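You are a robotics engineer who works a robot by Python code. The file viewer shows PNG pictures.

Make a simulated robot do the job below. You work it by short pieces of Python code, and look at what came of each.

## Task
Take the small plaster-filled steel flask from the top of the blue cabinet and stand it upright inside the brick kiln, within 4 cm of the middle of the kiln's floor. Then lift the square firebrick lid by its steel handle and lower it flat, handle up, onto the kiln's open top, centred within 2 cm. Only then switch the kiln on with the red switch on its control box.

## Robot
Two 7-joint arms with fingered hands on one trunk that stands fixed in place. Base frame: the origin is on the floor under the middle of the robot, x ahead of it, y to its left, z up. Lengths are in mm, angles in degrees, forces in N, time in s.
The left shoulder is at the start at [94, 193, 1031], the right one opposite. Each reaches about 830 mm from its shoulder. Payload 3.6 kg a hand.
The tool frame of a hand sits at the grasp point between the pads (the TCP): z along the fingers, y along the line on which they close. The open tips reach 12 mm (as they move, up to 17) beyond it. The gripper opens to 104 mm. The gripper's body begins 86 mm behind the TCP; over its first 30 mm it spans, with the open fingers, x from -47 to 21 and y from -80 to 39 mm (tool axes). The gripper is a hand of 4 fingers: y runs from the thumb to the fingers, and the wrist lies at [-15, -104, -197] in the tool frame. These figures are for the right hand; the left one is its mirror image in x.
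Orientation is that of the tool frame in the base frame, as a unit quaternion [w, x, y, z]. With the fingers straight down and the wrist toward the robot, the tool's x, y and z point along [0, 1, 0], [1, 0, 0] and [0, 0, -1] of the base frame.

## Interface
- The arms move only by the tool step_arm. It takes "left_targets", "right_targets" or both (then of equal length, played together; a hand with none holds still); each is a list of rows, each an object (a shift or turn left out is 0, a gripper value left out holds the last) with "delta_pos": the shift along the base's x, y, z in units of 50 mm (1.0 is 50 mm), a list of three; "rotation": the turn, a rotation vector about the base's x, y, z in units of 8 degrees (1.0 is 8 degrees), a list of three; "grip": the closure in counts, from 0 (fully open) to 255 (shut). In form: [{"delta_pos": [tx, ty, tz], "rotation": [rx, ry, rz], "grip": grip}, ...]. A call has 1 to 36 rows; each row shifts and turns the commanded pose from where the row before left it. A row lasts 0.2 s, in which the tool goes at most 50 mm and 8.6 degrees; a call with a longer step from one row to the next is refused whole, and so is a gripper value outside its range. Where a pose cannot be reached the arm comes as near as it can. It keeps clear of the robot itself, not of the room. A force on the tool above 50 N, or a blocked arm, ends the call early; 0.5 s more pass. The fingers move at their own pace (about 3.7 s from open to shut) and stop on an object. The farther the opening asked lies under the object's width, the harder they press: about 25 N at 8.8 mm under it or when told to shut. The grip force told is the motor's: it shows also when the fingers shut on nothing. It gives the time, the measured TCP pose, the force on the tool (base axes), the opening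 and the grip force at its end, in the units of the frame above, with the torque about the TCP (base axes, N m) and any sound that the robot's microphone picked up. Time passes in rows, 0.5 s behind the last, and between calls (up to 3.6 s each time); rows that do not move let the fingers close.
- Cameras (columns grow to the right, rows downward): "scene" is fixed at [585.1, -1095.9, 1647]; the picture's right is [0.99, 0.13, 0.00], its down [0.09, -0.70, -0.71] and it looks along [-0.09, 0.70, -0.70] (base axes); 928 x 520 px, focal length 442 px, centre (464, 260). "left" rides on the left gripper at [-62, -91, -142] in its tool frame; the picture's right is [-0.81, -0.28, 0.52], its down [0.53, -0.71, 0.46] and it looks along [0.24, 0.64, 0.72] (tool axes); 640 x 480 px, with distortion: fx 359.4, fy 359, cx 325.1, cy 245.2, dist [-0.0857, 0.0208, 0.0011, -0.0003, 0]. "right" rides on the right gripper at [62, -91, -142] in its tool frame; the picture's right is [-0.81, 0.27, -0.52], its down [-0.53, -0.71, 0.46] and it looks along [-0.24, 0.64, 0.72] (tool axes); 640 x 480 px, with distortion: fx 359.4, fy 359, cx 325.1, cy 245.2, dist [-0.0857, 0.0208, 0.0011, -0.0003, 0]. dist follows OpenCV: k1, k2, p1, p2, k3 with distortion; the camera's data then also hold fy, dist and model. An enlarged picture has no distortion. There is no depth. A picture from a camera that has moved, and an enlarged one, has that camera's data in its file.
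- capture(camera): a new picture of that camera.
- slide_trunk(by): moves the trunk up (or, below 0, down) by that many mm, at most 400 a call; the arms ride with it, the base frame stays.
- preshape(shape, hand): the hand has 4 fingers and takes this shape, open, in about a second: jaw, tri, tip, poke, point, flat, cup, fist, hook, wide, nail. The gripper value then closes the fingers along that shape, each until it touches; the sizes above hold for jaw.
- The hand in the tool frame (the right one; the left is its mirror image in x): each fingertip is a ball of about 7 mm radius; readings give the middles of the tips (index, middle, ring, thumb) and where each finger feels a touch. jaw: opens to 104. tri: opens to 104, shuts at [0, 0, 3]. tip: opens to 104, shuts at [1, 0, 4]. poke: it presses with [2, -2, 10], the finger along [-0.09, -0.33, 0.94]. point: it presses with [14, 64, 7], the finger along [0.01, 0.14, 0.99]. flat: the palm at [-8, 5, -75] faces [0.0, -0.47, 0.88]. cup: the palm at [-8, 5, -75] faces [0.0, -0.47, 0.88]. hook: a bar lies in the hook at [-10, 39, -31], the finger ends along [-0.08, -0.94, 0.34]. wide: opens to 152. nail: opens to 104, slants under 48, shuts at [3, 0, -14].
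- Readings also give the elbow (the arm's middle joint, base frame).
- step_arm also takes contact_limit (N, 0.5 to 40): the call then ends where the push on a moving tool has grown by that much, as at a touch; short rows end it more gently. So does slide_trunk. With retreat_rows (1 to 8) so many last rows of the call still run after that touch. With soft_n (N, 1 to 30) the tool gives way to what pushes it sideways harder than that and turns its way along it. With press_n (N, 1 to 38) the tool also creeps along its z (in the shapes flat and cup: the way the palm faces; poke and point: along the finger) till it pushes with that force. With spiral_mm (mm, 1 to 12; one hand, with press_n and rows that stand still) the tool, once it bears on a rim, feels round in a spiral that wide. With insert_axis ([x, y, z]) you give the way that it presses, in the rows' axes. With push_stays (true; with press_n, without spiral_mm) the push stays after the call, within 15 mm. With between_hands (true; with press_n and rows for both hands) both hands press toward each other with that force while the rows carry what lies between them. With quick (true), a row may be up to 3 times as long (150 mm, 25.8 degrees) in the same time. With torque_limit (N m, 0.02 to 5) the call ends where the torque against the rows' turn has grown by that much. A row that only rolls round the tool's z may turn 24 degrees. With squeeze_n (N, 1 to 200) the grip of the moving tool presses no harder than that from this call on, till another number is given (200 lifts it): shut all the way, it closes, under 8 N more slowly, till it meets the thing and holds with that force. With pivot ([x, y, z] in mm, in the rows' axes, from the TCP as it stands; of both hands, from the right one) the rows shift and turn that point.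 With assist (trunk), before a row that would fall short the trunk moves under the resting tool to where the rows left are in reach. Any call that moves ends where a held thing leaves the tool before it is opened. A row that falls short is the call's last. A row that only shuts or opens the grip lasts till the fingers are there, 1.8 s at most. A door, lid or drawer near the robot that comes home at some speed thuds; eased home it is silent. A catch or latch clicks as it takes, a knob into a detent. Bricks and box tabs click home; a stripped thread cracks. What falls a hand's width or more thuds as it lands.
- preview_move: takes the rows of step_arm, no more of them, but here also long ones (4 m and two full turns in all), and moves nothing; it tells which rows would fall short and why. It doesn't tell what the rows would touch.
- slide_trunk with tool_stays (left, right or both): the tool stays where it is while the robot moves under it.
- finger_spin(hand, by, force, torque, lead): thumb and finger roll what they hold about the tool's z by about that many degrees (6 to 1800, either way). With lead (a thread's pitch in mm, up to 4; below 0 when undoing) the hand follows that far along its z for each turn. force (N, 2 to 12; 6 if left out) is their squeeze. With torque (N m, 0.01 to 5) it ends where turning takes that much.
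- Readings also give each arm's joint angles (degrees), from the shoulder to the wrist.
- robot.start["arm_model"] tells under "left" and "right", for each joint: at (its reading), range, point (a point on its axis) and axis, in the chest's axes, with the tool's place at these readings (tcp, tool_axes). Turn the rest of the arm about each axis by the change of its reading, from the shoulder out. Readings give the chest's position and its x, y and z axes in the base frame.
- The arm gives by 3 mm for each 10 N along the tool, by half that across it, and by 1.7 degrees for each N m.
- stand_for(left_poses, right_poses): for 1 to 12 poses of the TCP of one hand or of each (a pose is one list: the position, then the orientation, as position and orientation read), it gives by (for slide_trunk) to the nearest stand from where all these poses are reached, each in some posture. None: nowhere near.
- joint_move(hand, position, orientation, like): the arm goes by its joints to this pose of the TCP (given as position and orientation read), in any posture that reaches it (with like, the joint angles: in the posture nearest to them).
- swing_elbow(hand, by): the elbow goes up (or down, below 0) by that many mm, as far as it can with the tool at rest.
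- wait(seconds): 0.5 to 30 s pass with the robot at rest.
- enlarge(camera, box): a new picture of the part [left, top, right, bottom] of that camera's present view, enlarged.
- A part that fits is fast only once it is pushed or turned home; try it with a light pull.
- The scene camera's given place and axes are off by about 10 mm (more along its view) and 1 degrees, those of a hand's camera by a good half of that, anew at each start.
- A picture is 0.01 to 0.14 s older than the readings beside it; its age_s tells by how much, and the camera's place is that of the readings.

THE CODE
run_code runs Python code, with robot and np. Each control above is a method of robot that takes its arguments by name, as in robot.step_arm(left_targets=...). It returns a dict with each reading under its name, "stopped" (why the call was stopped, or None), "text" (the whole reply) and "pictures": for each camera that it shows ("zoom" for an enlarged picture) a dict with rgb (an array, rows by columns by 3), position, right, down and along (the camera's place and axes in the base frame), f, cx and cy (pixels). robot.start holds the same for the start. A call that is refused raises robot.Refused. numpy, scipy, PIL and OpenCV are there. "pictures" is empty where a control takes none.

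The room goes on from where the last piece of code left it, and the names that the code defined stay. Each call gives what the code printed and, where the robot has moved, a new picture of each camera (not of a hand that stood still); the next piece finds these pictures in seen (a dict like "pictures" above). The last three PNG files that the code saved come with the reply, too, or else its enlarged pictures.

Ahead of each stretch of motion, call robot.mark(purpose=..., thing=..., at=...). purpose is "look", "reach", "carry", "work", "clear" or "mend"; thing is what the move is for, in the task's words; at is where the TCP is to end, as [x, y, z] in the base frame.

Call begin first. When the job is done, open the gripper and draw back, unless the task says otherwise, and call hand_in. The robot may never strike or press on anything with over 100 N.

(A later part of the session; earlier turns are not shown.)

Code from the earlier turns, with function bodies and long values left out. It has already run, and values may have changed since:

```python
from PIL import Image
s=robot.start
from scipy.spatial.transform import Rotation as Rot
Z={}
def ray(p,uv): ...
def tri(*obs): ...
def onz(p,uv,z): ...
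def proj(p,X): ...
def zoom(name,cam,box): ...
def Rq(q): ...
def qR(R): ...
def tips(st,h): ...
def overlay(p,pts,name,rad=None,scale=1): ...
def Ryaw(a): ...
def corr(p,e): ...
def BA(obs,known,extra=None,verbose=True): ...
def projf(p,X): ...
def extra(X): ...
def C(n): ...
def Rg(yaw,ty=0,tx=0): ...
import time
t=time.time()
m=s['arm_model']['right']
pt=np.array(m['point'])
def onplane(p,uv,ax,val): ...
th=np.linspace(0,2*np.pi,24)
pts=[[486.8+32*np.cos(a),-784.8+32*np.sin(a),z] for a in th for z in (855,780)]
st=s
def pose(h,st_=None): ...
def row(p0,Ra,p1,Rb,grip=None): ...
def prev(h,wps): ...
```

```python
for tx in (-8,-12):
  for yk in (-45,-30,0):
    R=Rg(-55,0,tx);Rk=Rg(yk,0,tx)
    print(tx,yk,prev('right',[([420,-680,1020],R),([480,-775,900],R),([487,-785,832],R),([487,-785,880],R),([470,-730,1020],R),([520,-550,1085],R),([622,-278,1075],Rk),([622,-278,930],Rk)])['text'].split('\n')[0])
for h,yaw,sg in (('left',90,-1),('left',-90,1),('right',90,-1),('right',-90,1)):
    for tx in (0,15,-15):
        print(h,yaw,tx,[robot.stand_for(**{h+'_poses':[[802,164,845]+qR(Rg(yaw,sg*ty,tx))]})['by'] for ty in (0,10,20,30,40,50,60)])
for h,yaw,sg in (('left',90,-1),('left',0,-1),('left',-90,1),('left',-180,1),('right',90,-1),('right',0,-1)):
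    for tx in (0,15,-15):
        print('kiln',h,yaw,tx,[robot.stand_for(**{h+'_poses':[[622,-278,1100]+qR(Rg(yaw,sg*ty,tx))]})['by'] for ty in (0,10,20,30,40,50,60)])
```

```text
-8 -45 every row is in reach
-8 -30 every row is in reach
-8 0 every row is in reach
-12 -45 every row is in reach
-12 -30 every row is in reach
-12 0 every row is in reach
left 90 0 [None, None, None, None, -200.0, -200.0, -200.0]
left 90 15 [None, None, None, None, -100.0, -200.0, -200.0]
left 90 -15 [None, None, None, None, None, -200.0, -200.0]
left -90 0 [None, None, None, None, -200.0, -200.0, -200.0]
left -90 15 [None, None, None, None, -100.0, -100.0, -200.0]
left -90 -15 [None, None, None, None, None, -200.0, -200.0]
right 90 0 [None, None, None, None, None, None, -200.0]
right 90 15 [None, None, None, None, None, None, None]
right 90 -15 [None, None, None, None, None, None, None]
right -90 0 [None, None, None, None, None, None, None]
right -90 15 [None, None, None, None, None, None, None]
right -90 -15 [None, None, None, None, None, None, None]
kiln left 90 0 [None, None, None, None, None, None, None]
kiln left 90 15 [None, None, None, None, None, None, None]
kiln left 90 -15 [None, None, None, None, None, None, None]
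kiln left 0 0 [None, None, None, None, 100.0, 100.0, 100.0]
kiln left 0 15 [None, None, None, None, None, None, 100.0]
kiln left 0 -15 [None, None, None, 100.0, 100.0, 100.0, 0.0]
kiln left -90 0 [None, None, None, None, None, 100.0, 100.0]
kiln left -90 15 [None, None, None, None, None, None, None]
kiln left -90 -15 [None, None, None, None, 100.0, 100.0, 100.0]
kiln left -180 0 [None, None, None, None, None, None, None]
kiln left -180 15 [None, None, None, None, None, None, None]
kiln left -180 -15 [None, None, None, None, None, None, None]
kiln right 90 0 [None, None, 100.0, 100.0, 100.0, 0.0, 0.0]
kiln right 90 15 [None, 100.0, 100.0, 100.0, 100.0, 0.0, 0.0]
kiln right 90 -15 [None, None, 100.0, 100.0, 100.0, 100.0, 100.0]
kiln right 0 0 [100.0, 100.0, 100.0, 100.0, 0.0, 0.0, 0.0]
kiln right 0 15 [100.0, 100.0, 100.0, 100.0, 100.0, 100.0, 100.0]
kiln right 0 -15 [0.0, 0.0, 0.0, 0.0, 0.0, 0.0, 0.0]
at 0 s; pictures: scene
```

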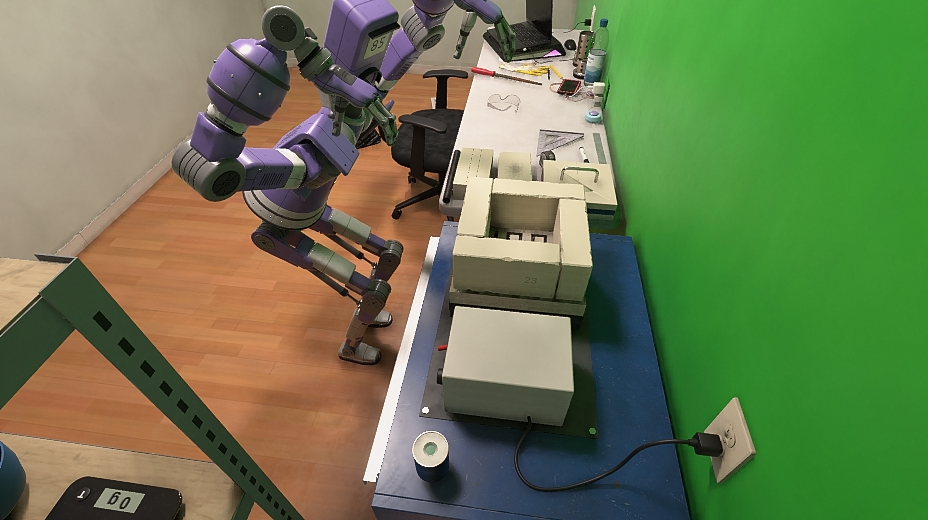

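```python
from scipy.interpolate import CubicSpline,PchipInterpolator
from scipy.spatial.transform import Slerp
def path(h,wps,vmax=42,wmax=7,grip=None,start=None,ramp=3,ret=False):
    p,R=start or pose(h)
    P=np.array([p]+[np.array(w[0],float) for w in wps]);Rs=Rot.concatenate([R]+[w[1] for w in wps])
    seg=[max(np.linalg.norm(P[i+1]-P[i])/vmax,np.degrees((Rs[i+1]*Rs[i].inv()).magnitude())/wmax,1e-3) for i in range(len(P)-1)]
    u=np.r_[0,np.cumsum(seg)];cs=PchipInterpolator(u,P);sl=Slerp(u,Rs)
    uu=np.linspace(0,u[-1],600);pp=cs(uu);rr=sl(uu)
    ds=np.maximum(np.linalg.norm(np.diff(pp,axis=0),axis=1)/vmax,np.degrees((rr[1:]*rr[:-1].inv()).magnitude())/wmax)+1e-9
    S=np.r_[0,np.cumsum(ds)];n=1
    while True:
        w=np.array([min(1,(i+1)/(ramp+1),(n-i)/(ramp+1)) for i in range(n)])
        if w.sum()>=S[-1]: break
        n+=1
    ut=np.clip(np.interp(np.r_[0,np.cumsum(w)]/w.sum()*S[-1],S,uu),0,u[-1]);pp=cs(ut);rr=sl(ut)
    rows=[row(pp[i],rr[i],pp[i+1],rr[i+1],grip) for i in range(n)]
    return (rows,pp,rr) if ret else rows
def show(r,h):
    print('t',r['time'],'stopped',r['stopped'])
    for k in r:
        if k.startswith(h) or k.startswith('chest p') or k.startswith('trunk') or 'sound' in k: print(' ',k,r[k])
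def go(h,rows,**kw):
    global st
    r=robot.step_arm(**{h+'_targets':rows},**kw);st={**st,**r};print(r['text']);return r
Rf=Rg(-48,0,-8)
FL=np.array([486.8,-784.8,833.])
G=FL+Rf.apply([4,0,0])
pre=G+[-3,4,62]
rows,pp,rr=path('right',[([440,-700,1020],Rg(-44,0,-8)),(pre,Rf)],ret=True)
print(len(rows),pp.round())
pv=robot.preview_move(right_targets=rows+[row(pre,Rf,G,Rf)]);print(pv['text'])
if pv['text'].startswith('every'):
    robot.mark(purpose='reach',thing='steel flask',at=[float(a) for a in G])
    r=go('right',rows)
```

```text
18 [[ 280. -313. 1196.]
 [ 284. -323. 1195.]
 [ 291. -342. 1194.]
 [ 301. -371. 1189.]
 [ 315. -409. 1182.]
 [ 329. -446. 1171.]
 [ 343. -483. 1159.]
 [ 357. -518. 1144.]
 [ 371. -553. 1126.]
 [ 386. -586. 1107.]
 [ 400. -618. 1086.]
 [ 415. -649. 1063.]
 [ 429. -679. 1038.]
 [ 444. -708. 1013.]
 [ 457. -732.  982.]
 [ 470. -752.  948.]
 [ 478. -765.  922.]
 [ 484. -774.  904.]
 [ 487. -778.  895.]]
every row is in reach
right fingertips at the last pose, as now bent (base frame): [[533.0, -821.0, 838.0], [521.0, -833.0, 837.0], [508.0, -844.0, 841.0], [451.0, -739.0, 823.0]]
time: 4.0
left_position: [492.4, -47.9, 1262.7]
left_orientation: [0.002, 0.707, 0.707, -0.002]
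left_ft_force: [0.1, 0.8, -0.6]
left_ft_torque: [0.01, 0.02, -0.01]
left_finger_gap: 103.8
left_finger_force: 0.0
left_shape: jaw
left_fingertips: [[-5.3, 58.6, 2.0], [10.5, 58.1, 3.5], [28.1, 60.0, 0.2], [0.2, -58.3, 2.4]]
left_joint angles: [169.6, -1.9, -62.3, 51.4, 77.3, -115.2, 52.1]
left_elbow: [312.2, 157.2, 1251.6]
right_position: [486.3, -778.2, 894.2]
right_orientation: [0.063, 0.931, 0.358, 0.025]
right_ft_force: [0.5, 0.7, 1.6]
right_ft_torque: [-0.02, 0.01, -0.05]
right_finger_gap: 104.0
right_finger_force: 0.1
right_shape: jaw
right_fingertips: [[6.4, 58.1, 2.8], [-10.8, 60.0, 4.4], [-27.4, 59.8, -0.4], [0.0, -59.1, 2.9]]
right_joint angles: [95.9, 73.5, -23.1, 42.6, -129.7, 63.1, -173.0]
right_elbow: [193.3, -489.3, 1000.5]
right joints allow a turn about the tool's z of: [50.0, 0.0]
trunk travel left (down, up): [-259.0, 277.0]
chest position: [78.3, 0.2, 1043.2]
chest axes: [[0.8059, 0.0, -0.5921], [0.0, 1.0, 0.0], [0.5921, 0.0, 0.8059]]
at 4 s; pictures: scene, right
```

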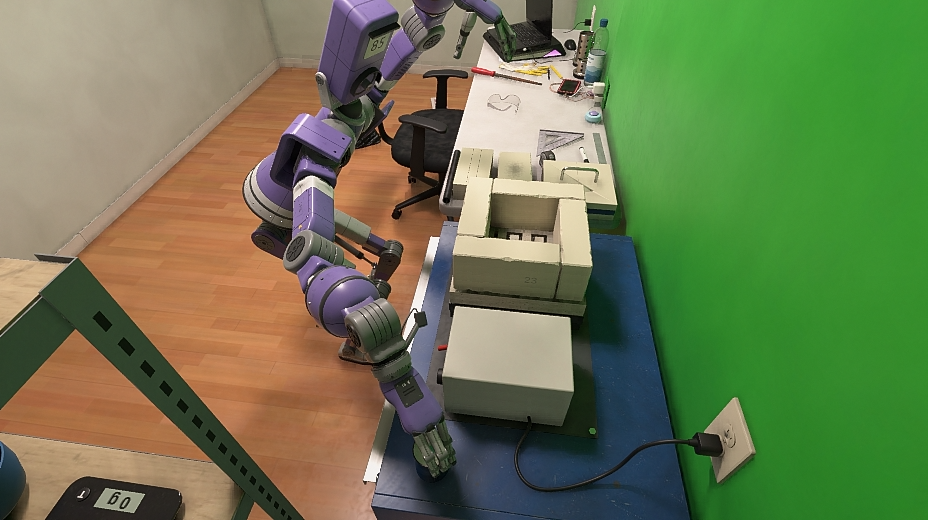

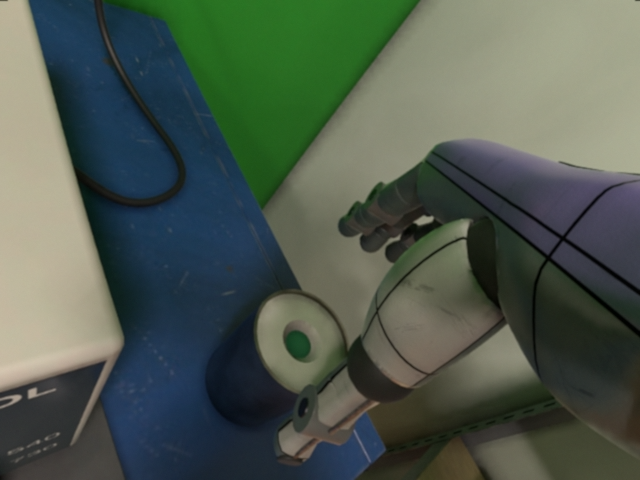

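```python
zoom('r_flask2','right',[190,270,390,440]);Z['r_pre']=seen['right']
overlay(C('r_flask2'),pts,'a.png')
print(tri((C('r_pre'),(121,343)),(C('s_flask'),(381,201))))
```

```text
(array([ 493. , -679.1,  919.6]), [1.4, 1.4])
at 4 s; pictures: a.png
```

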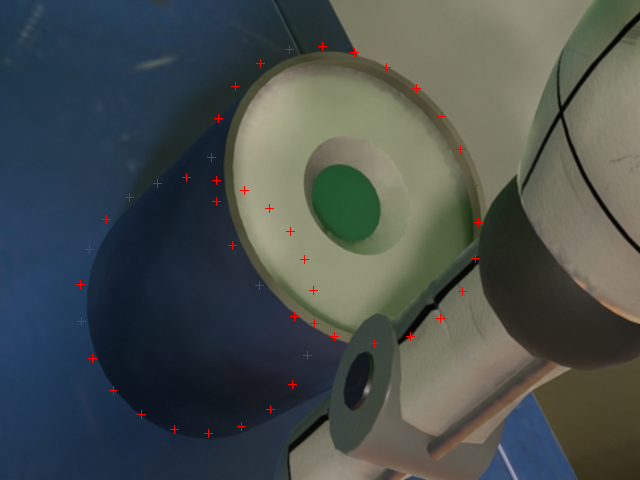

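```python
c=onz(C('r_flask2'),(354,200),855);print(c)
FL=np.array([c[0],c[1],833.]);G=FL+Rf.apply([4,0,0])
robot.mark(purpose='reach',thing='steel flask',at=[float(a) for a in G])
rows=path('right',[(G,Rf)],vmax=22,ramp=2)
rows+=[{'grip':255},{'grip':255}]
r=go('right',rows)
```

```text
[ 483.5 -782.7  855. ]
time: 7.9
left_position: [492.3, -48.0, 1262.8]
left_orientation: [0.002, 0.707, 0.707, -0.002]
left_ft_force: [-0.7, 0.1, 0.2]
left_mean force: [0.12, 0.04, -0.14]
left_ft_torque: [0.03, 0.05, -0.03]
left_finger_gap: 103.8
left_finger_force: 0.1
left_shape: jaw
left_fingertips: [[-5.3, 58.6, 2.0], [10.5, 58.1, 3.5], [28.1, 60.0, 0.2], [0.2, -58.3, 2.4]]
left_joint angles: [169.6, -1.9, -62.3, 51.4, 77.3, -115.2, 52.1]
left_elbow: [310.3, 154.9, 1252.8]
right_position: [486.8, -779.5, 832.3]
right_orientation: [0.066, 0.931, 0.358, 0.023]
right_ft_force: [-0.2, -0.5, -0.2]
right_mean force: [0.29, 0.95, 0.04]
right_ft_torque: [0.13, 0.12, 0.01]
right_finger_gap: 51.7
right_finger_force: 25.0
right_shape: jaw
right_fingertips: [[5.5, 36.4, 3.6], [-11.6, 36.7, 4.0], [-27.7, 32.3, 0.0], [1.1, -34.5, 3.4]]
right_touch: [[5.7, 32.5, 2.4], [-10.9, 32.8, 3.2], [-23.7, 27.1, -1.2], [0.4, -29.3, 4.0]]
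right_joint angles: [83.1, 73.9, -22.5, 43.1, -123.8, 54.1, -169.7]
right_elbow: [181.1, -490.7, 984.6]
right joints allow a turn about the tool's z of: [50.0, 0.0]
trunk travel left (down, up): [-259.0, 277.0]
chest position: [78.3, 0.1, 1043.2]
chest axes: [[0.8059, 0.0, -0.592], [0.0, 1.0, 0.0001], [0.592, 0.0, 0.8059]]
at 8 s; pictures: scene, right
```

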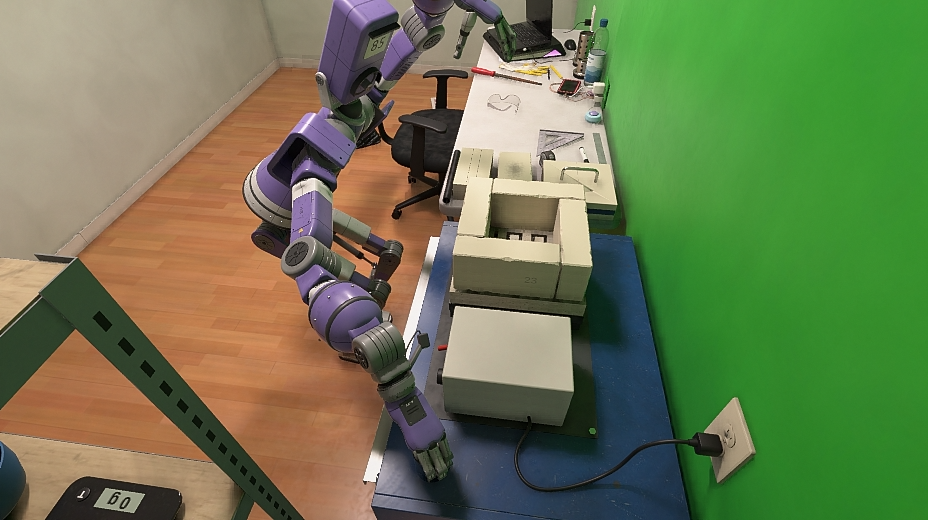

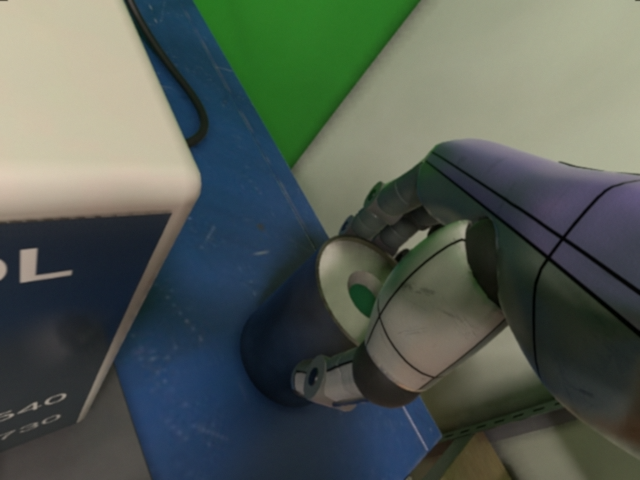

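```python
Z['r_grasp']=seen['right'];zoom('r_fl_g','right',[220,220,420,420]);gp,gR=pose('right')
KC=np.array([621.4,-278.3])
robot.mark(purpose='carry',thing='steel flask',at=[624,-276,932])
r=go('right',path('right',[(gp+[-3,3,70],gR)],vmax=24,ramp=2))
zoom('r_fl_l','right',[220,220,420,420])
Image.fromarray(np.hstack([Z['r_fl_g']['rgb'],Z['r_fl_l']['rgb']])).save('a.png')
```

```text
time: 9.5
left_position: [492.6, -49.2, 1262.4]
left_orientation: [0.002, 0.707, 0.707, -0.002]
left_ft_force: [-0.5, 0.3, -0.7]
left_ft_torque: [0.05, 0.03, 0.0]
left_finger_gap: 103.8
left_finger_force: 0.1
left_shape: jaw
left_fingertips: [[-5.3, 58.6, 2.0], [10.5, 58.1, 3.5], [28.1, 60.0, 0.2], [0.2, -58.3, 2.4]]
left_joint angles: [169.6, -1.9, -62.3, 51.3, 77.3, -115.2, 52.1]
left_elbow: [310.3, 154.9, 1252.8]
right_position: [483.7, -777.4, 904.4]
right_orientation: [0.067, 0.931, 0.359, 0.024]
right_ft_force: [0.1, 0.6, -4.1]
right_ft_torque: [0.05, -0.01, -0.02]
right_finger_gap: 50.4
right_finger_force: 24.9
right_shape: jaw
right_fingertips: [[6.0, 34.8, 4.0], [-10.7, 37.0, 4.6], [-28.0, 31.2, -0.3], [1.1, -34.5, 3.4]]
right_touch: [[4.9, 32.1, 3.4], [-11.4, 32.3, 4.0], [-24.7, 26.6, -1.3], [-0.2, -29.9, 3.9]]
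right_joint angles: [96.0, 74.7, -24.0, 44.6, -129.1, 63.9, -171.9]
right_elbow: [191.8, -486.5, 1006.5]
right joints allow a turn about the tool's z of: [50.0, 0.0]
trunk travel left (down, up): [-259.0, 277.0]
chest position: [78.5, -0.2, 1043.2]
chest axes: [[0.8058, 0.0003, -0.5922], [0.0, 1.0, 0.0004], [0.5922, -0.0004, 0.8058]]
at 9 s; pictures: scene, right, a.png
```

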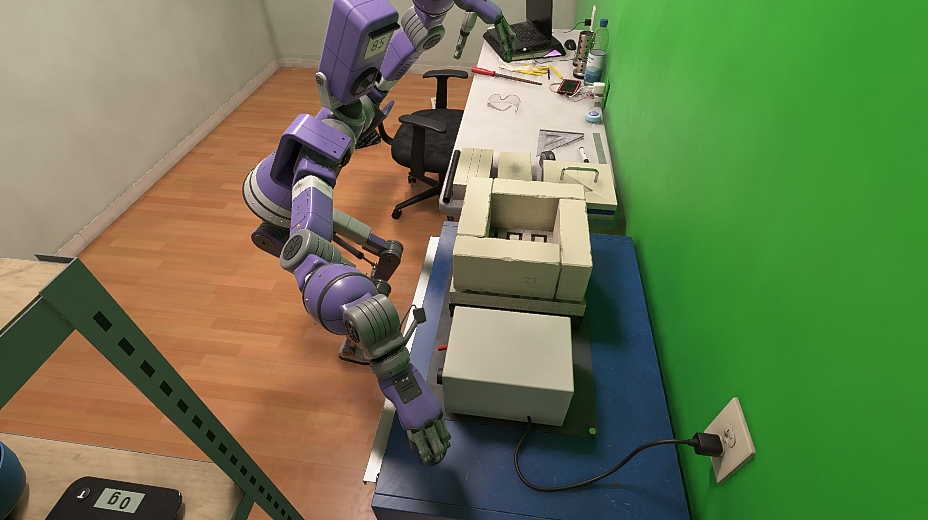

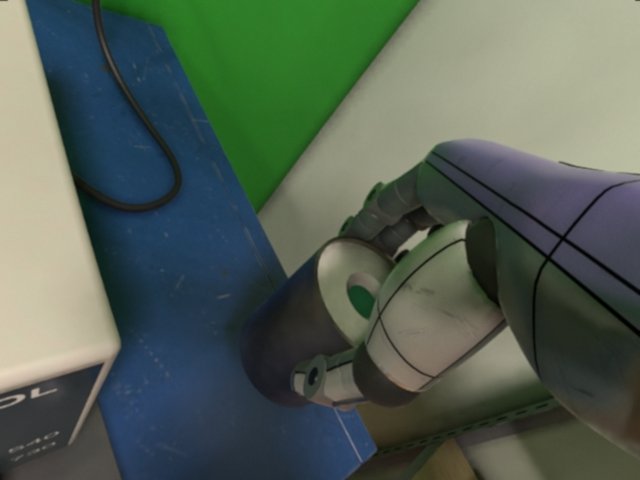

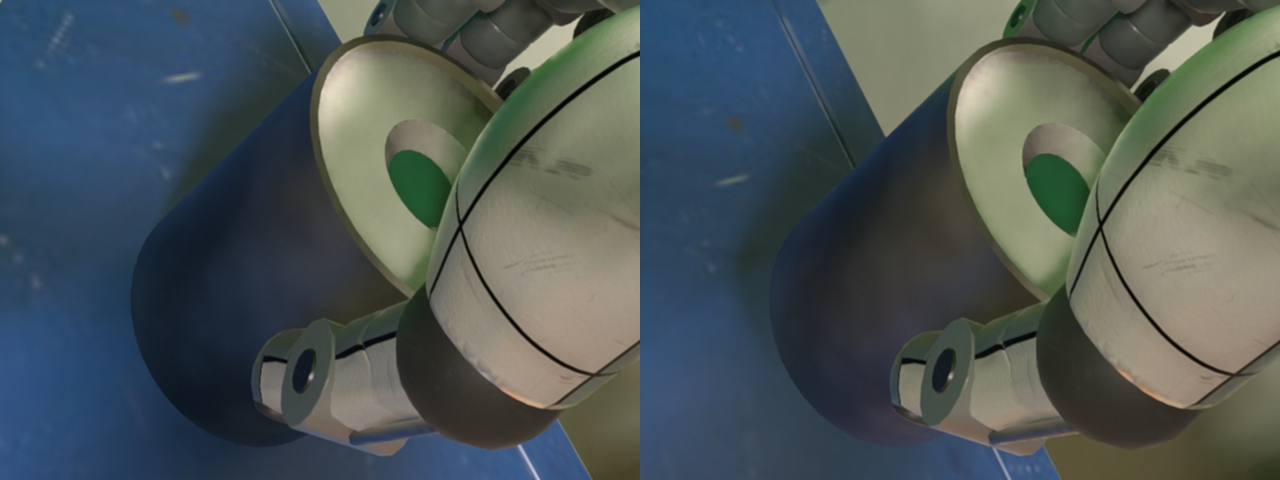

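```python
Rk=Rot.from_euler('z',13,degrees=True)*gR
K=np.r_[KC,0]+Rk.apply([4,0,0]);K[2]=1072
rows,pp,rr=path('right',[([482,-735,1015],gR),([535,-540,1085],Rot.from_euler('z',5,degrees=True)*gR),(K,Rk)],vmax=38,ret=True)
print(len(rows),pp.round())
pv=robot.preview_move(right_targets=rows+[row(K,Rk,K-[0,0,145],Rk)]);print(pv['text'])
if pv['text'].startswith('every'):
    r=go('right',rows)
```

```text
20 [[ 484. -777.  904.]
 [ 483. -776.  913.]
 [ 483. -772.  931.]
 [ 482. -765.  957.]
 [ 482. -751.  991.]
 [ 482. -730. 1020.]
 [ 487. -700. 1041.]
 [ 495. -668. 1056.]
 [ 505. -636. 1068.]
 [ 516. -602. 1077.]
 [ 526. -568. 1083.]
 [ 537. -533. 1085.]
 [ 548. -498. 1085.]
 [ 559. -464. 1085.]
 [ 570. -429. 1084.]
 [ 581. -395. 1083.]
 [ 593. -360. 1081.]
 [ 605. -326. 1078.]
 [ 614. -300. 1075.]
 [ 621. -283. 1073.]
 [ 624. -275. 1072.]]
every row is in reach
right fingertips at the last pose, as now bent (base frame): [[656.0, -290.0, 927.0], [648.0, -305.0, 927.0], [633.0, -315.0, 931.0], [597.0, -254.0, 918.0]]
time: 13.8
left_position: [492.7, -48.7, 1262.4]
left_orientation: [0.002, 0.707, 0.707, -0.002]
left_ft_force: [-0.3, -0.5, -0.1]
left_ft_torque: [0.01, 0.01, 0.04]
left_finger_gap: 103.8
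left_finger_force: 0.0
left_shape: jaw
left_fingertips: [[-5.3, 58.6, 2.0], [10.5, 58.1, 3.5], [28.1, 60.0, 0.2], [0.2, -58.3, 2.4]]
left_joint angles: [169.8, -1.9, -62.6, 51.2, 77.5, -115.1, 52.0]
left_elbow: [310.3, 154.9, 1252.8]
right_position: [623.3, -273.1, 1070.4]
right_orientation: [0.064, 0.887, 0.457, 0.03]
right_ft_force: [0.0, 0.7, -5.6]
right_ft_torque: [0.03, 0.0, -0.02]
right_finger_gap: 49.8
right_finger_force: 25.2
right_shape: jaw
right_fingertips: [[6.0, 34.8, 4.0], [-10.7, 37.0, 4.6], [-26.6, 30.6, 0.3], [0.1, -34.1, 3.1]]
right_touch: [[4.8, 31.2, 4.2], [-11.4, 33.4, 4.3], [-24.3, 27.3, 0.2], [-1.3, -30.1, 3.4]]
right_joint angles: [143.6, 43.3, -74.0, 88.8, -124.1, 106.7, -113.0]
right_elbow: [328.8, -384.6, 1113.9]
right joints allow a turn about the tool's z of: [80.0, -50.0]
trunk travel left (down, up): [-259.0, 277.0]
chest position: [78.6, 0.1, 1043.0]
chest axes: [[0.8056, 0.0001, -0.5925], [0.0, 1.0, 0.0001], [0.5925, -0.0001, 0.8056]]
at 14 s; pictures: scene, right
```

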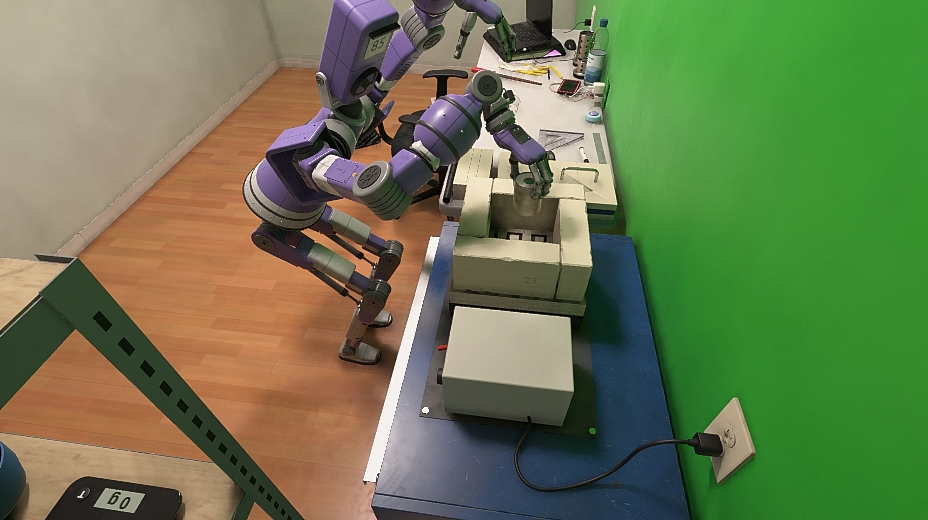

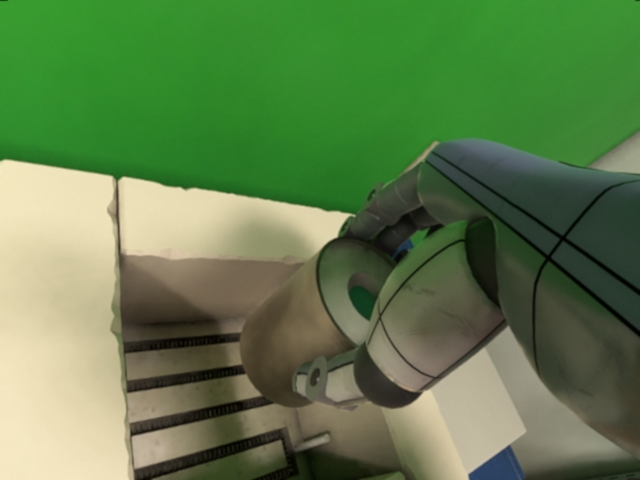

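```python
Z['r_over']=seen['right']
kp=[[x,y,z] for x in (539.5,703) for y in (-196,-361) for z in (990,880)]+[[766.8,-131.4,990],[768.7,-423.9,990],[621.4,-278.3,880]]
kp+=[[621.4+32*np.cos(a),-278.3+32*np.sin(a),880] for a in th]
overlay(C('r_over'),kp,'a.png',scale=2)
b=onplane(C('r_over'),(328,437),1,-361);print(b,onplane(C('r_over'),(298,447),0,b[0]),onz(C('r_over'),(298,447),b[2]))
zoom('s_k2','scene',[450,120,610,280]);overlay(C('s_k2'),kp,'b.png')
```

```text
[ 572.1 -361.   920. ] [ 572.1  121.6 1639.7] [ 572.4 -329.8  920. ]
at 14 s; pictures: a.png, b.png
```

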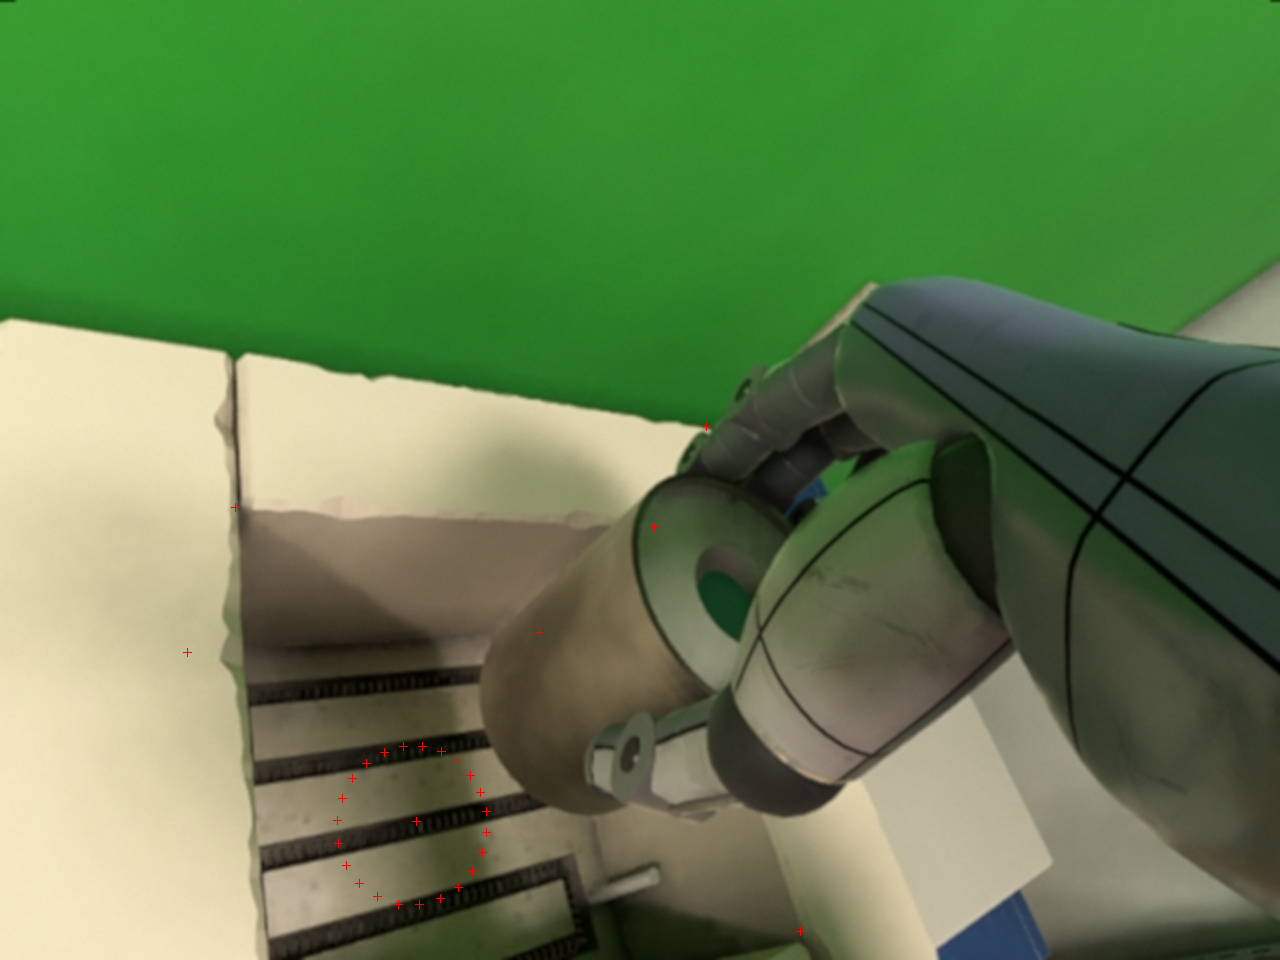

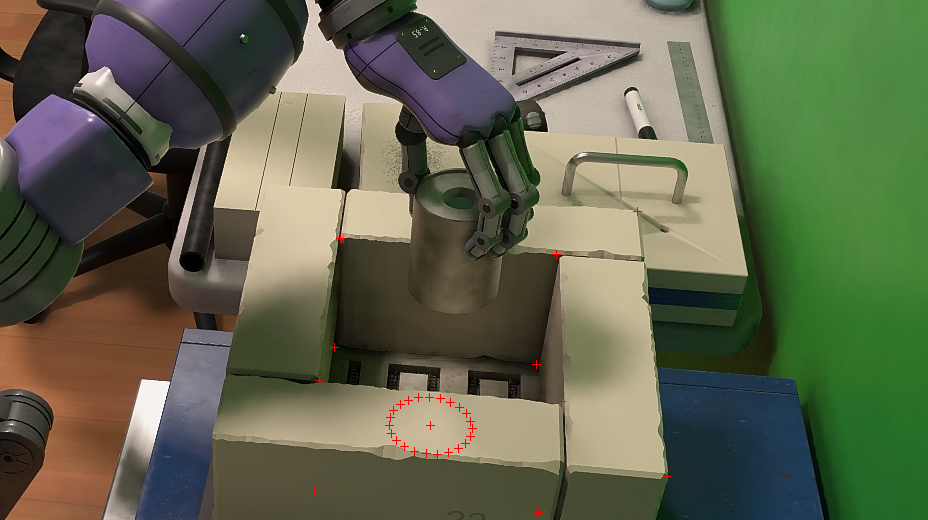

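```python
p,R=pose('right')
r=go('right',path('right',[([K[0],K[1],946],Rk)],vmax=26,ramp=2),)
if r['stopped'] is None:
    r=go('right',[{'delta_pos':[0,0,-2/50]}]*12,contact_limit=4)
```

```text
time: 15.7
left_position: [492.7, -48.8, 1262.4]
left_orientation: [0.002, 0.707, 0.707, -0.002]
left_ft_force: [0.0, 0.0, -1.1]
left_ft_torque: [-0.01, 0.03, -0.01]
left_finger_gap: 103.8
left_finger_force: 0.0
left_shape: jaw
left_fingertips: [[-5.3, 58.6, 2.0], [10.5, 58.1, 3.5], [28.1, 60.0, 0.2], [0.2, -58.3, 2.4]]
left_joint angles: [169.8, -1.8, -62.5, 51.3, 77.5, -115.1, 52.1]
left_elbow: [310.3, 154.9, 1252.8]
right_position: [624.5, -277.2, 945.6]
right_orientation: [0.063, 0.884, 0.462, 0.031]
right_ft_force: [0.1, 0.4, -5.8]
right_ft_torque: [0.06, 0.0, 0.02]
right_finger_gap: 49.9
right_finger_force: 25.0
right_shape: jaw
right_fingertips: [[6.0, 34.8, 4.0], [-10.7, 37.0, 4.6], [-28.4, 30.3, 0.0], [0.3, -34.5, 3.1]]
right_touch: [[5.1, 30.9, 3.6], [-9.6, 31.6, 4.7], [-25.6, 26.8, 0.3], [-0.1, -30.2, 4.3]]
right_joint angles: [130.3, 50.4, -77.7, 101.4, -130.0, 98.1, -102.7]
right_elbow: [312.1, -416.5, 1054.6]
right joints allow a turn about the tool's z of: [110.0, -60.0]
trunk travel left (down, up): [-259.0, 277.0]
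chest position: [78.6, 0.1, 1043.0]
chest axes: [[0.8056, 0.0001, -0.5924], [0.0, 1.0, 0.0001], [0.5924, -0.0001, 0.8056]]
time: 18.2
left_position: [492.6, -48.7, 1262.4]
left_orientation: [0.002, 0.707, 0.707, -0.002]
left_ft_force: [0.1, 0.3, -0.9]
left_ft_torque: [0.0, 0.02, -0.01]
left_finger_gap: 103.8
left_finger_force: 0.0
left_shape: jaw
left_fingertips: [[-5.3, 58.6, 2.0], [10.5, 58.1, 3.5], [28.1, 60.0, 0.2], [0.2, -58.3, 2.4]]
left_joint angles: [169.8, -1.8, -62.5, 51.3, 77.5, -115.1, 52.1]
left_elbow: [310.3, 154.9, 1252.8]
right_position: [624.5, -276.3, 931.6]
right_orientation: [0.063, 0.884, 0.462, 0.03]
right_ft_force: [0.1, 0.0, -3.3]
right_ft_torque: [0.04, 0.01, 0.01]
right_finger_gap: 49.8
right_finger_force: 25.4
right_shape: jaw
right_fingertips: [[6.0, 34.8, 4.0], [-10.7, 37.0, 4.6], [-28.4, 30.3, 0.0], [0.2, -33.7, 2.8]]
right_touch: [[4.8, 31.2, 4.0], [-10.4, 31.9, 4.3], [-24.9, 26.9, -0.2], [0.2, -29.7, 3.1]]
right_joint angles: [128.7, 50.7, -78.3, 102.1, -131.0, 97.1, -101.6]
right_elbow: [313.5, -417.1, 1047.1]
right joints allow a turn about the tool's z of: [110.0, -60.0]
trunk travel left (down, up): [-259.0, 277.0]
chest position: [78.5, 0.1, 1043.0]
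chest axes: [[0.8056, 0.0001, -0.5924], [0.0, 1.0, 0.0002], [0.5924, -0.0001, 0.8056]]
stopped in row 10 (right hand): the force on the tool changed by as much as was asked; the commanded pose now lies on the row's line, as far along as the tool got
at 18 s; pictures: scene, right
```

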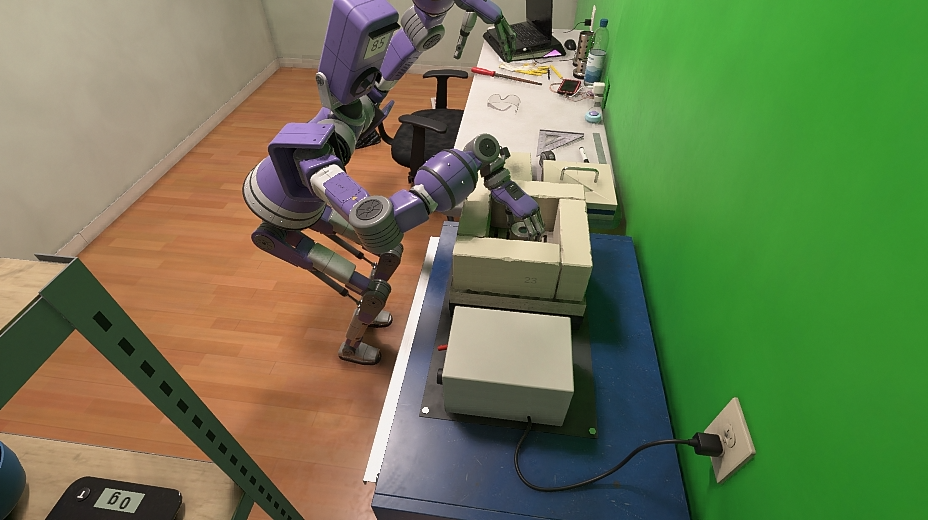

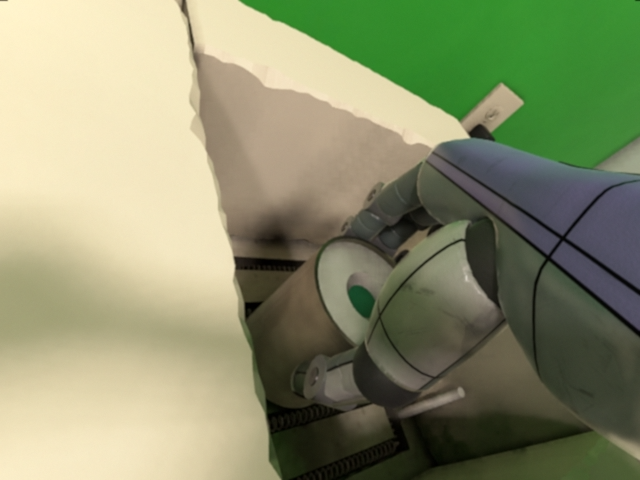

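```python
p,R=pose('right')
robot.mark(purpose='clear',thing='steel flask',at=[620,-278,1045])
rows=[{'delta_pos':[0,0,-1/50]},{'grip':50},{'grip':50}]
r=go('right',rows)
if r['right_finger_gap']>76:
    r=go('right',path('right',[([622,-277,1045],Rk)],vmax=30,ramp=2))
```

```text
time: 20.0
left_position: [493.2, -49.3, 1261.7]
left_orientation: [0.002, 0.707, 0.707, -0.002]
left_ft_force: [-0.7, -0.7, 0.0]
left_mean force: [-0.1, 0.22, -0.45]
left_ft_torque: [0.01, 0.01, 0.02]
left_finger_gap: 103.8
left_finger_force: 0.0
left_shape: jaw
left_fingertips: [[-5.3, 58.6, 2.0], [10.5, 58.1, 3.5], [28.1, 60.0, 0.2], [0.2, -58.3, 2.4]]
left_joint angles: [169.8, -1.8, -62.5, 51.3, 77.5, -115.1, 52.1]
left_elbow: [310.3, 154.9, 1252.8]
right_position: [625.2, -276.5, 930.6]
right_orientation: [0.064, 0.884, 0.462, 0.031]
right_ft_force: [-0.5, -0.5, -0.4]
right_mean force: [0.27, 0.58, 0.18]
right_ft_torque: [0.0, 0.03, -0.01]
right_finger_gap: 85.8
right_finger_force: 0.3
right_shape: jaw
right_fingertips: [[5.6, 49.2, 3.8], [-10.9, 48.4, 3.6], [-28.1, 49.0, -0.2], [-0.5, -49.2, 3.1]]
right_joint angles: [128.5, 50.8, -78.4, 102.3, -131.2, 97.0, -101.4]
right_elbow: [314.1, -415.9, 1044.3]
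right joints allow a turn about the tool's z of: [110.0, -60.0]
trunk travel left (down, up): [-259.0, 277.0]
chest position: [78.3, 0.2, 1043.0]
chest axes: [[0.8058, 0.0, -0.5922], [0.0, 1.0, 0.0], [0.5922, 0.0, 0.8058]]
time: 21.6
left_position: [493.2, -49.2, 1261.7]
left_orientation: [0.002, 0.707, 0.707, -0.002]
left_ft_force: [-0.7, 0.6, 0.3]
left_ft_torque: [0.04, 0.01, -0.03]
left_finger_gap: 103.8
left_finger_force: 0.1
left_shape: jaw
left_fingertips: [[-5.3, 58.6, 2.0], [10.5, 58.1, 3.5], [28.1, 60.0, 0.2], [0.2, -58.3, 2.4]]
left_joint angles: [169.8, -1.9, -62.5, 51.3, 77.5, -115.1, 52.1]
left_elbow: [310.3, 154.9, 1252.8]
right_position: [621.4, -275.6, 1044.9]
right_orientation: [0.059, 0.884, 0.462, 0.032]
right_ft_force: [0.1, 0.0, -0.2]
right_ft_torque: [0.01, -0.02, 0.02]
right_finger_gap: 85.8
right_finger_force: 0.0
right_shape: jaw
right_fingertips: [[5.6, 49.2, 3.8], [-10.9, 48.4, 3.6], [-28.1, 49.0, -0.2], [-0.5, -49.2, 3.1]]
right_joint angles: [140.2, 45.9, -73.2, 93.0, -124.5, 105.4, -111.2]
right_elbow: [321.8, -397.0, 1094.9]
right joints allow a turn about the tool's z of: [90.0, -50.0]
trunk travel left (down, up): [-259.0, 277.0]
chest position: [78.3, 0.3, 1043.0]
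chest axes: [[0.8058, -0.0001, -0.5922], [0.0, 1.0, -0.0001], [0.5922, 0.0001, 0.8058]]
at 22 s; pictures: scene, right
```

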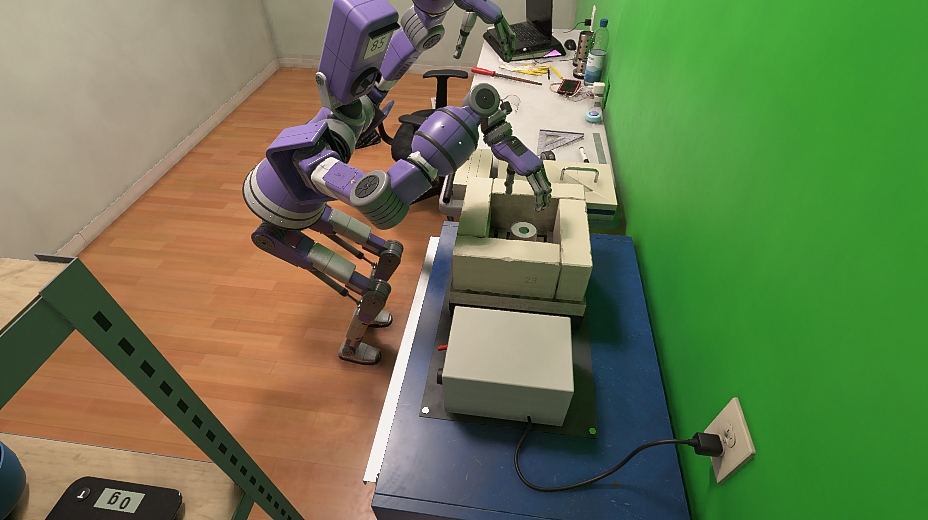

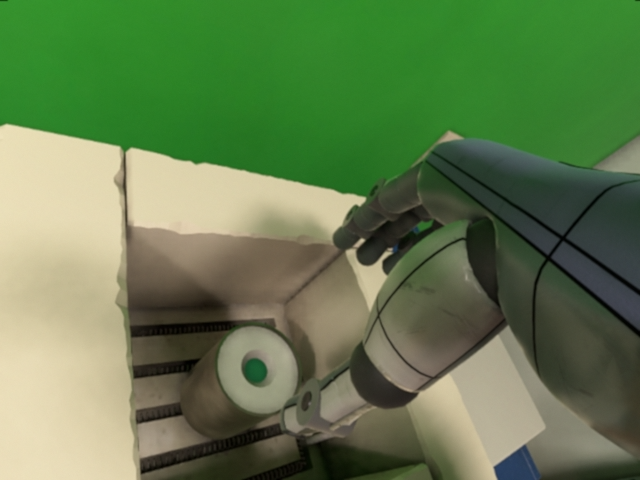

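```python
Z['r_after']=seen['right'];Z['s_after']=seen['scene']
print('flask top',tri((C('r_after'),(257,370)),(C('s_after'),(523.5,230))))
H=np.array([802.5,164.3,845.])
for yaw,sg in ((90,-1),(-90,1)):
  for tx in (0,10):
    for ty in (15,20,25,30,35,40):
        R=Rg(yaw,sg*ty,tx)
        print(yaw,tx,ty,prev('left',[([650,80,1080],Rg(yaw/2,sg*ty/2,tx/2)),(H+[-30,0,70],R),(H,R)])['text'].split('\n')[0])
```

```text
flask top (array([ 623.5, -279.9,  950.1]), [1.2, 1.2])
90 0 15 left hand would fall short: row 2, 3 (row 2: the arm is stretched; short by 42.0 mm and 9.0 degrees; no clear posture reaches the last pose from here; with assist the robot looks for a place from which the rows are in reach)
90 0 20 left hand would fall short: row 2, 3 (row 2: the arm is stretched; short by 16.0 mm and 3.0 degrees; no clear posture reaches the last pose from here; it does with the tool turned by [-20.0, -21.0, -7.0] degrees about the base axes; with assist the robot looks for a place from which the rows are in reach)
90 0 25 left hand would fall short: row 3 (row 3: the arm is stretched; short by 56.0 mm and 0.0 degrees; the last pose is in reach with the trunk moved by -150.0 mm; with assist the robot looks for a place from which the rows are in reach)
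90 0 30 left hand would fall short: row 3 (row 3: the arm is stretched; short by 17.0 mm and 0.0 degrees; the last pose is in reach with the trunk moved by -50.0 mm; with assist the robot looks for a place from which the rows are in reach)
90 0 35 every row is in reach
90 0 40 every row is in reach
90 10 15 left hand would fall short: row 2, 3 (row 2: the arm is stretched; short by 34.0 mm and 7.0 degrees; no clear posture reaches the last pose from here; with assist the robot looks for a place from which the rows are in reach)
90 10 20 left hand would fall short: row 3 (row 3: the arm is stretched; short by 76.0 mm and 0.0 degrees; no clear posture reaches the last pose from here; it does with the tool turned by [-2.0, -30.0, 5.0] degrees about the base axes; with assist the robot looks for a place from which the rows are in reach)
90 10 25 left hand would fall short: row 3 (row 3: the arm is stretched; short by 22.0 mm and 0.0 degrees; the last pose is in reach with the trunk moved by -50.0 mm; with assist the robot looks for a place from which the rows are in reach)
90 10 30 every row is in reach
90 10 35 every row is in reach
90 10 40 every row is in reach
-90 0 15 left hand would fall short: row 2, 3 (row 2: the arm is stretched; short by 65.0 mm and 14.0 degrees; no clear posture reaches the last pose from here; with assist the robot looks for a place from which the rows are in reach)
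-90 0 20 left hand would fall short: row 2, 3 (row 2: the arm is stretched; short by 42.0 mm and 9.0 degrees; no clear posture reaches the last pose from here; with assist the robot looks for a place from which the rows are in reach)
-90 0 25 left hand would fall short: row 2, 3 (row 2: the arm is stretched; short by 19.0 mm and 4.0 degrees; no clear posture reaches the last pose from here; it does with the tool turned by [19.0, -21.0, 9.0] degrees about the base axes; with assist the robot looks for a place from which the rows are in reach)
-90 0 30 left hand would fall short: row 3 (row 3: the arm is stretched; short by 63.0 mm and 0.0 degrees; the last pose is in reach with the trunk moved by -150.0 mm; with assist the robot looks for a place from which the rows are in reach)
-90 0 35 left hand would fall short: row 3 (row 3: the arm is stretched; short by 17.0 mm and 0.0 degrees; the last pose is in reach with the trunk moved by -50.0 mm; with assist the robot looks for a place from which the rows are in reach)
-90 0 40 every row is in reach
-90 10 15 left hand would fall short: row 2, 3 (row 2: the arm is stretched; short by 73.0 mm and 14.0 degrees; no clear posture reaches the last pose from here; with assist the robot looks for a place from which the rows are in reach)
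-90 10 20 left hand would fall short: row 2, 3 (row 2: the arm is stretched; short by 40.0 mm and 9.0 degrees; no clear posture reaches the last pose from here; with assist the robot looks for a place from which the rows are in reach)
-90 10 25 left hand would fall short: row 2, 3 (row 2: the arm is stretched; short by 8.0 mm and 2.0 degrees; no clear posture reaches the last pose from here; it does with the tool turned by [2.0, -30.0, -5.0] degrees about the base axes; with assist the robot looks for a place from which the rows are in reach)
-90 10 30 left hand would fall short: row 3 (row 3: the arm is stretched; short by 32.0 mm and 0.0 degrees; the last pose is in reach with the trunk moved by -100.0 mm; with assist the robot looks for a place from which the rows are in reach)
-90 10 35 every row is in reach
-90 10 40 every row is in reach
at 22 s; pictures: scene
```

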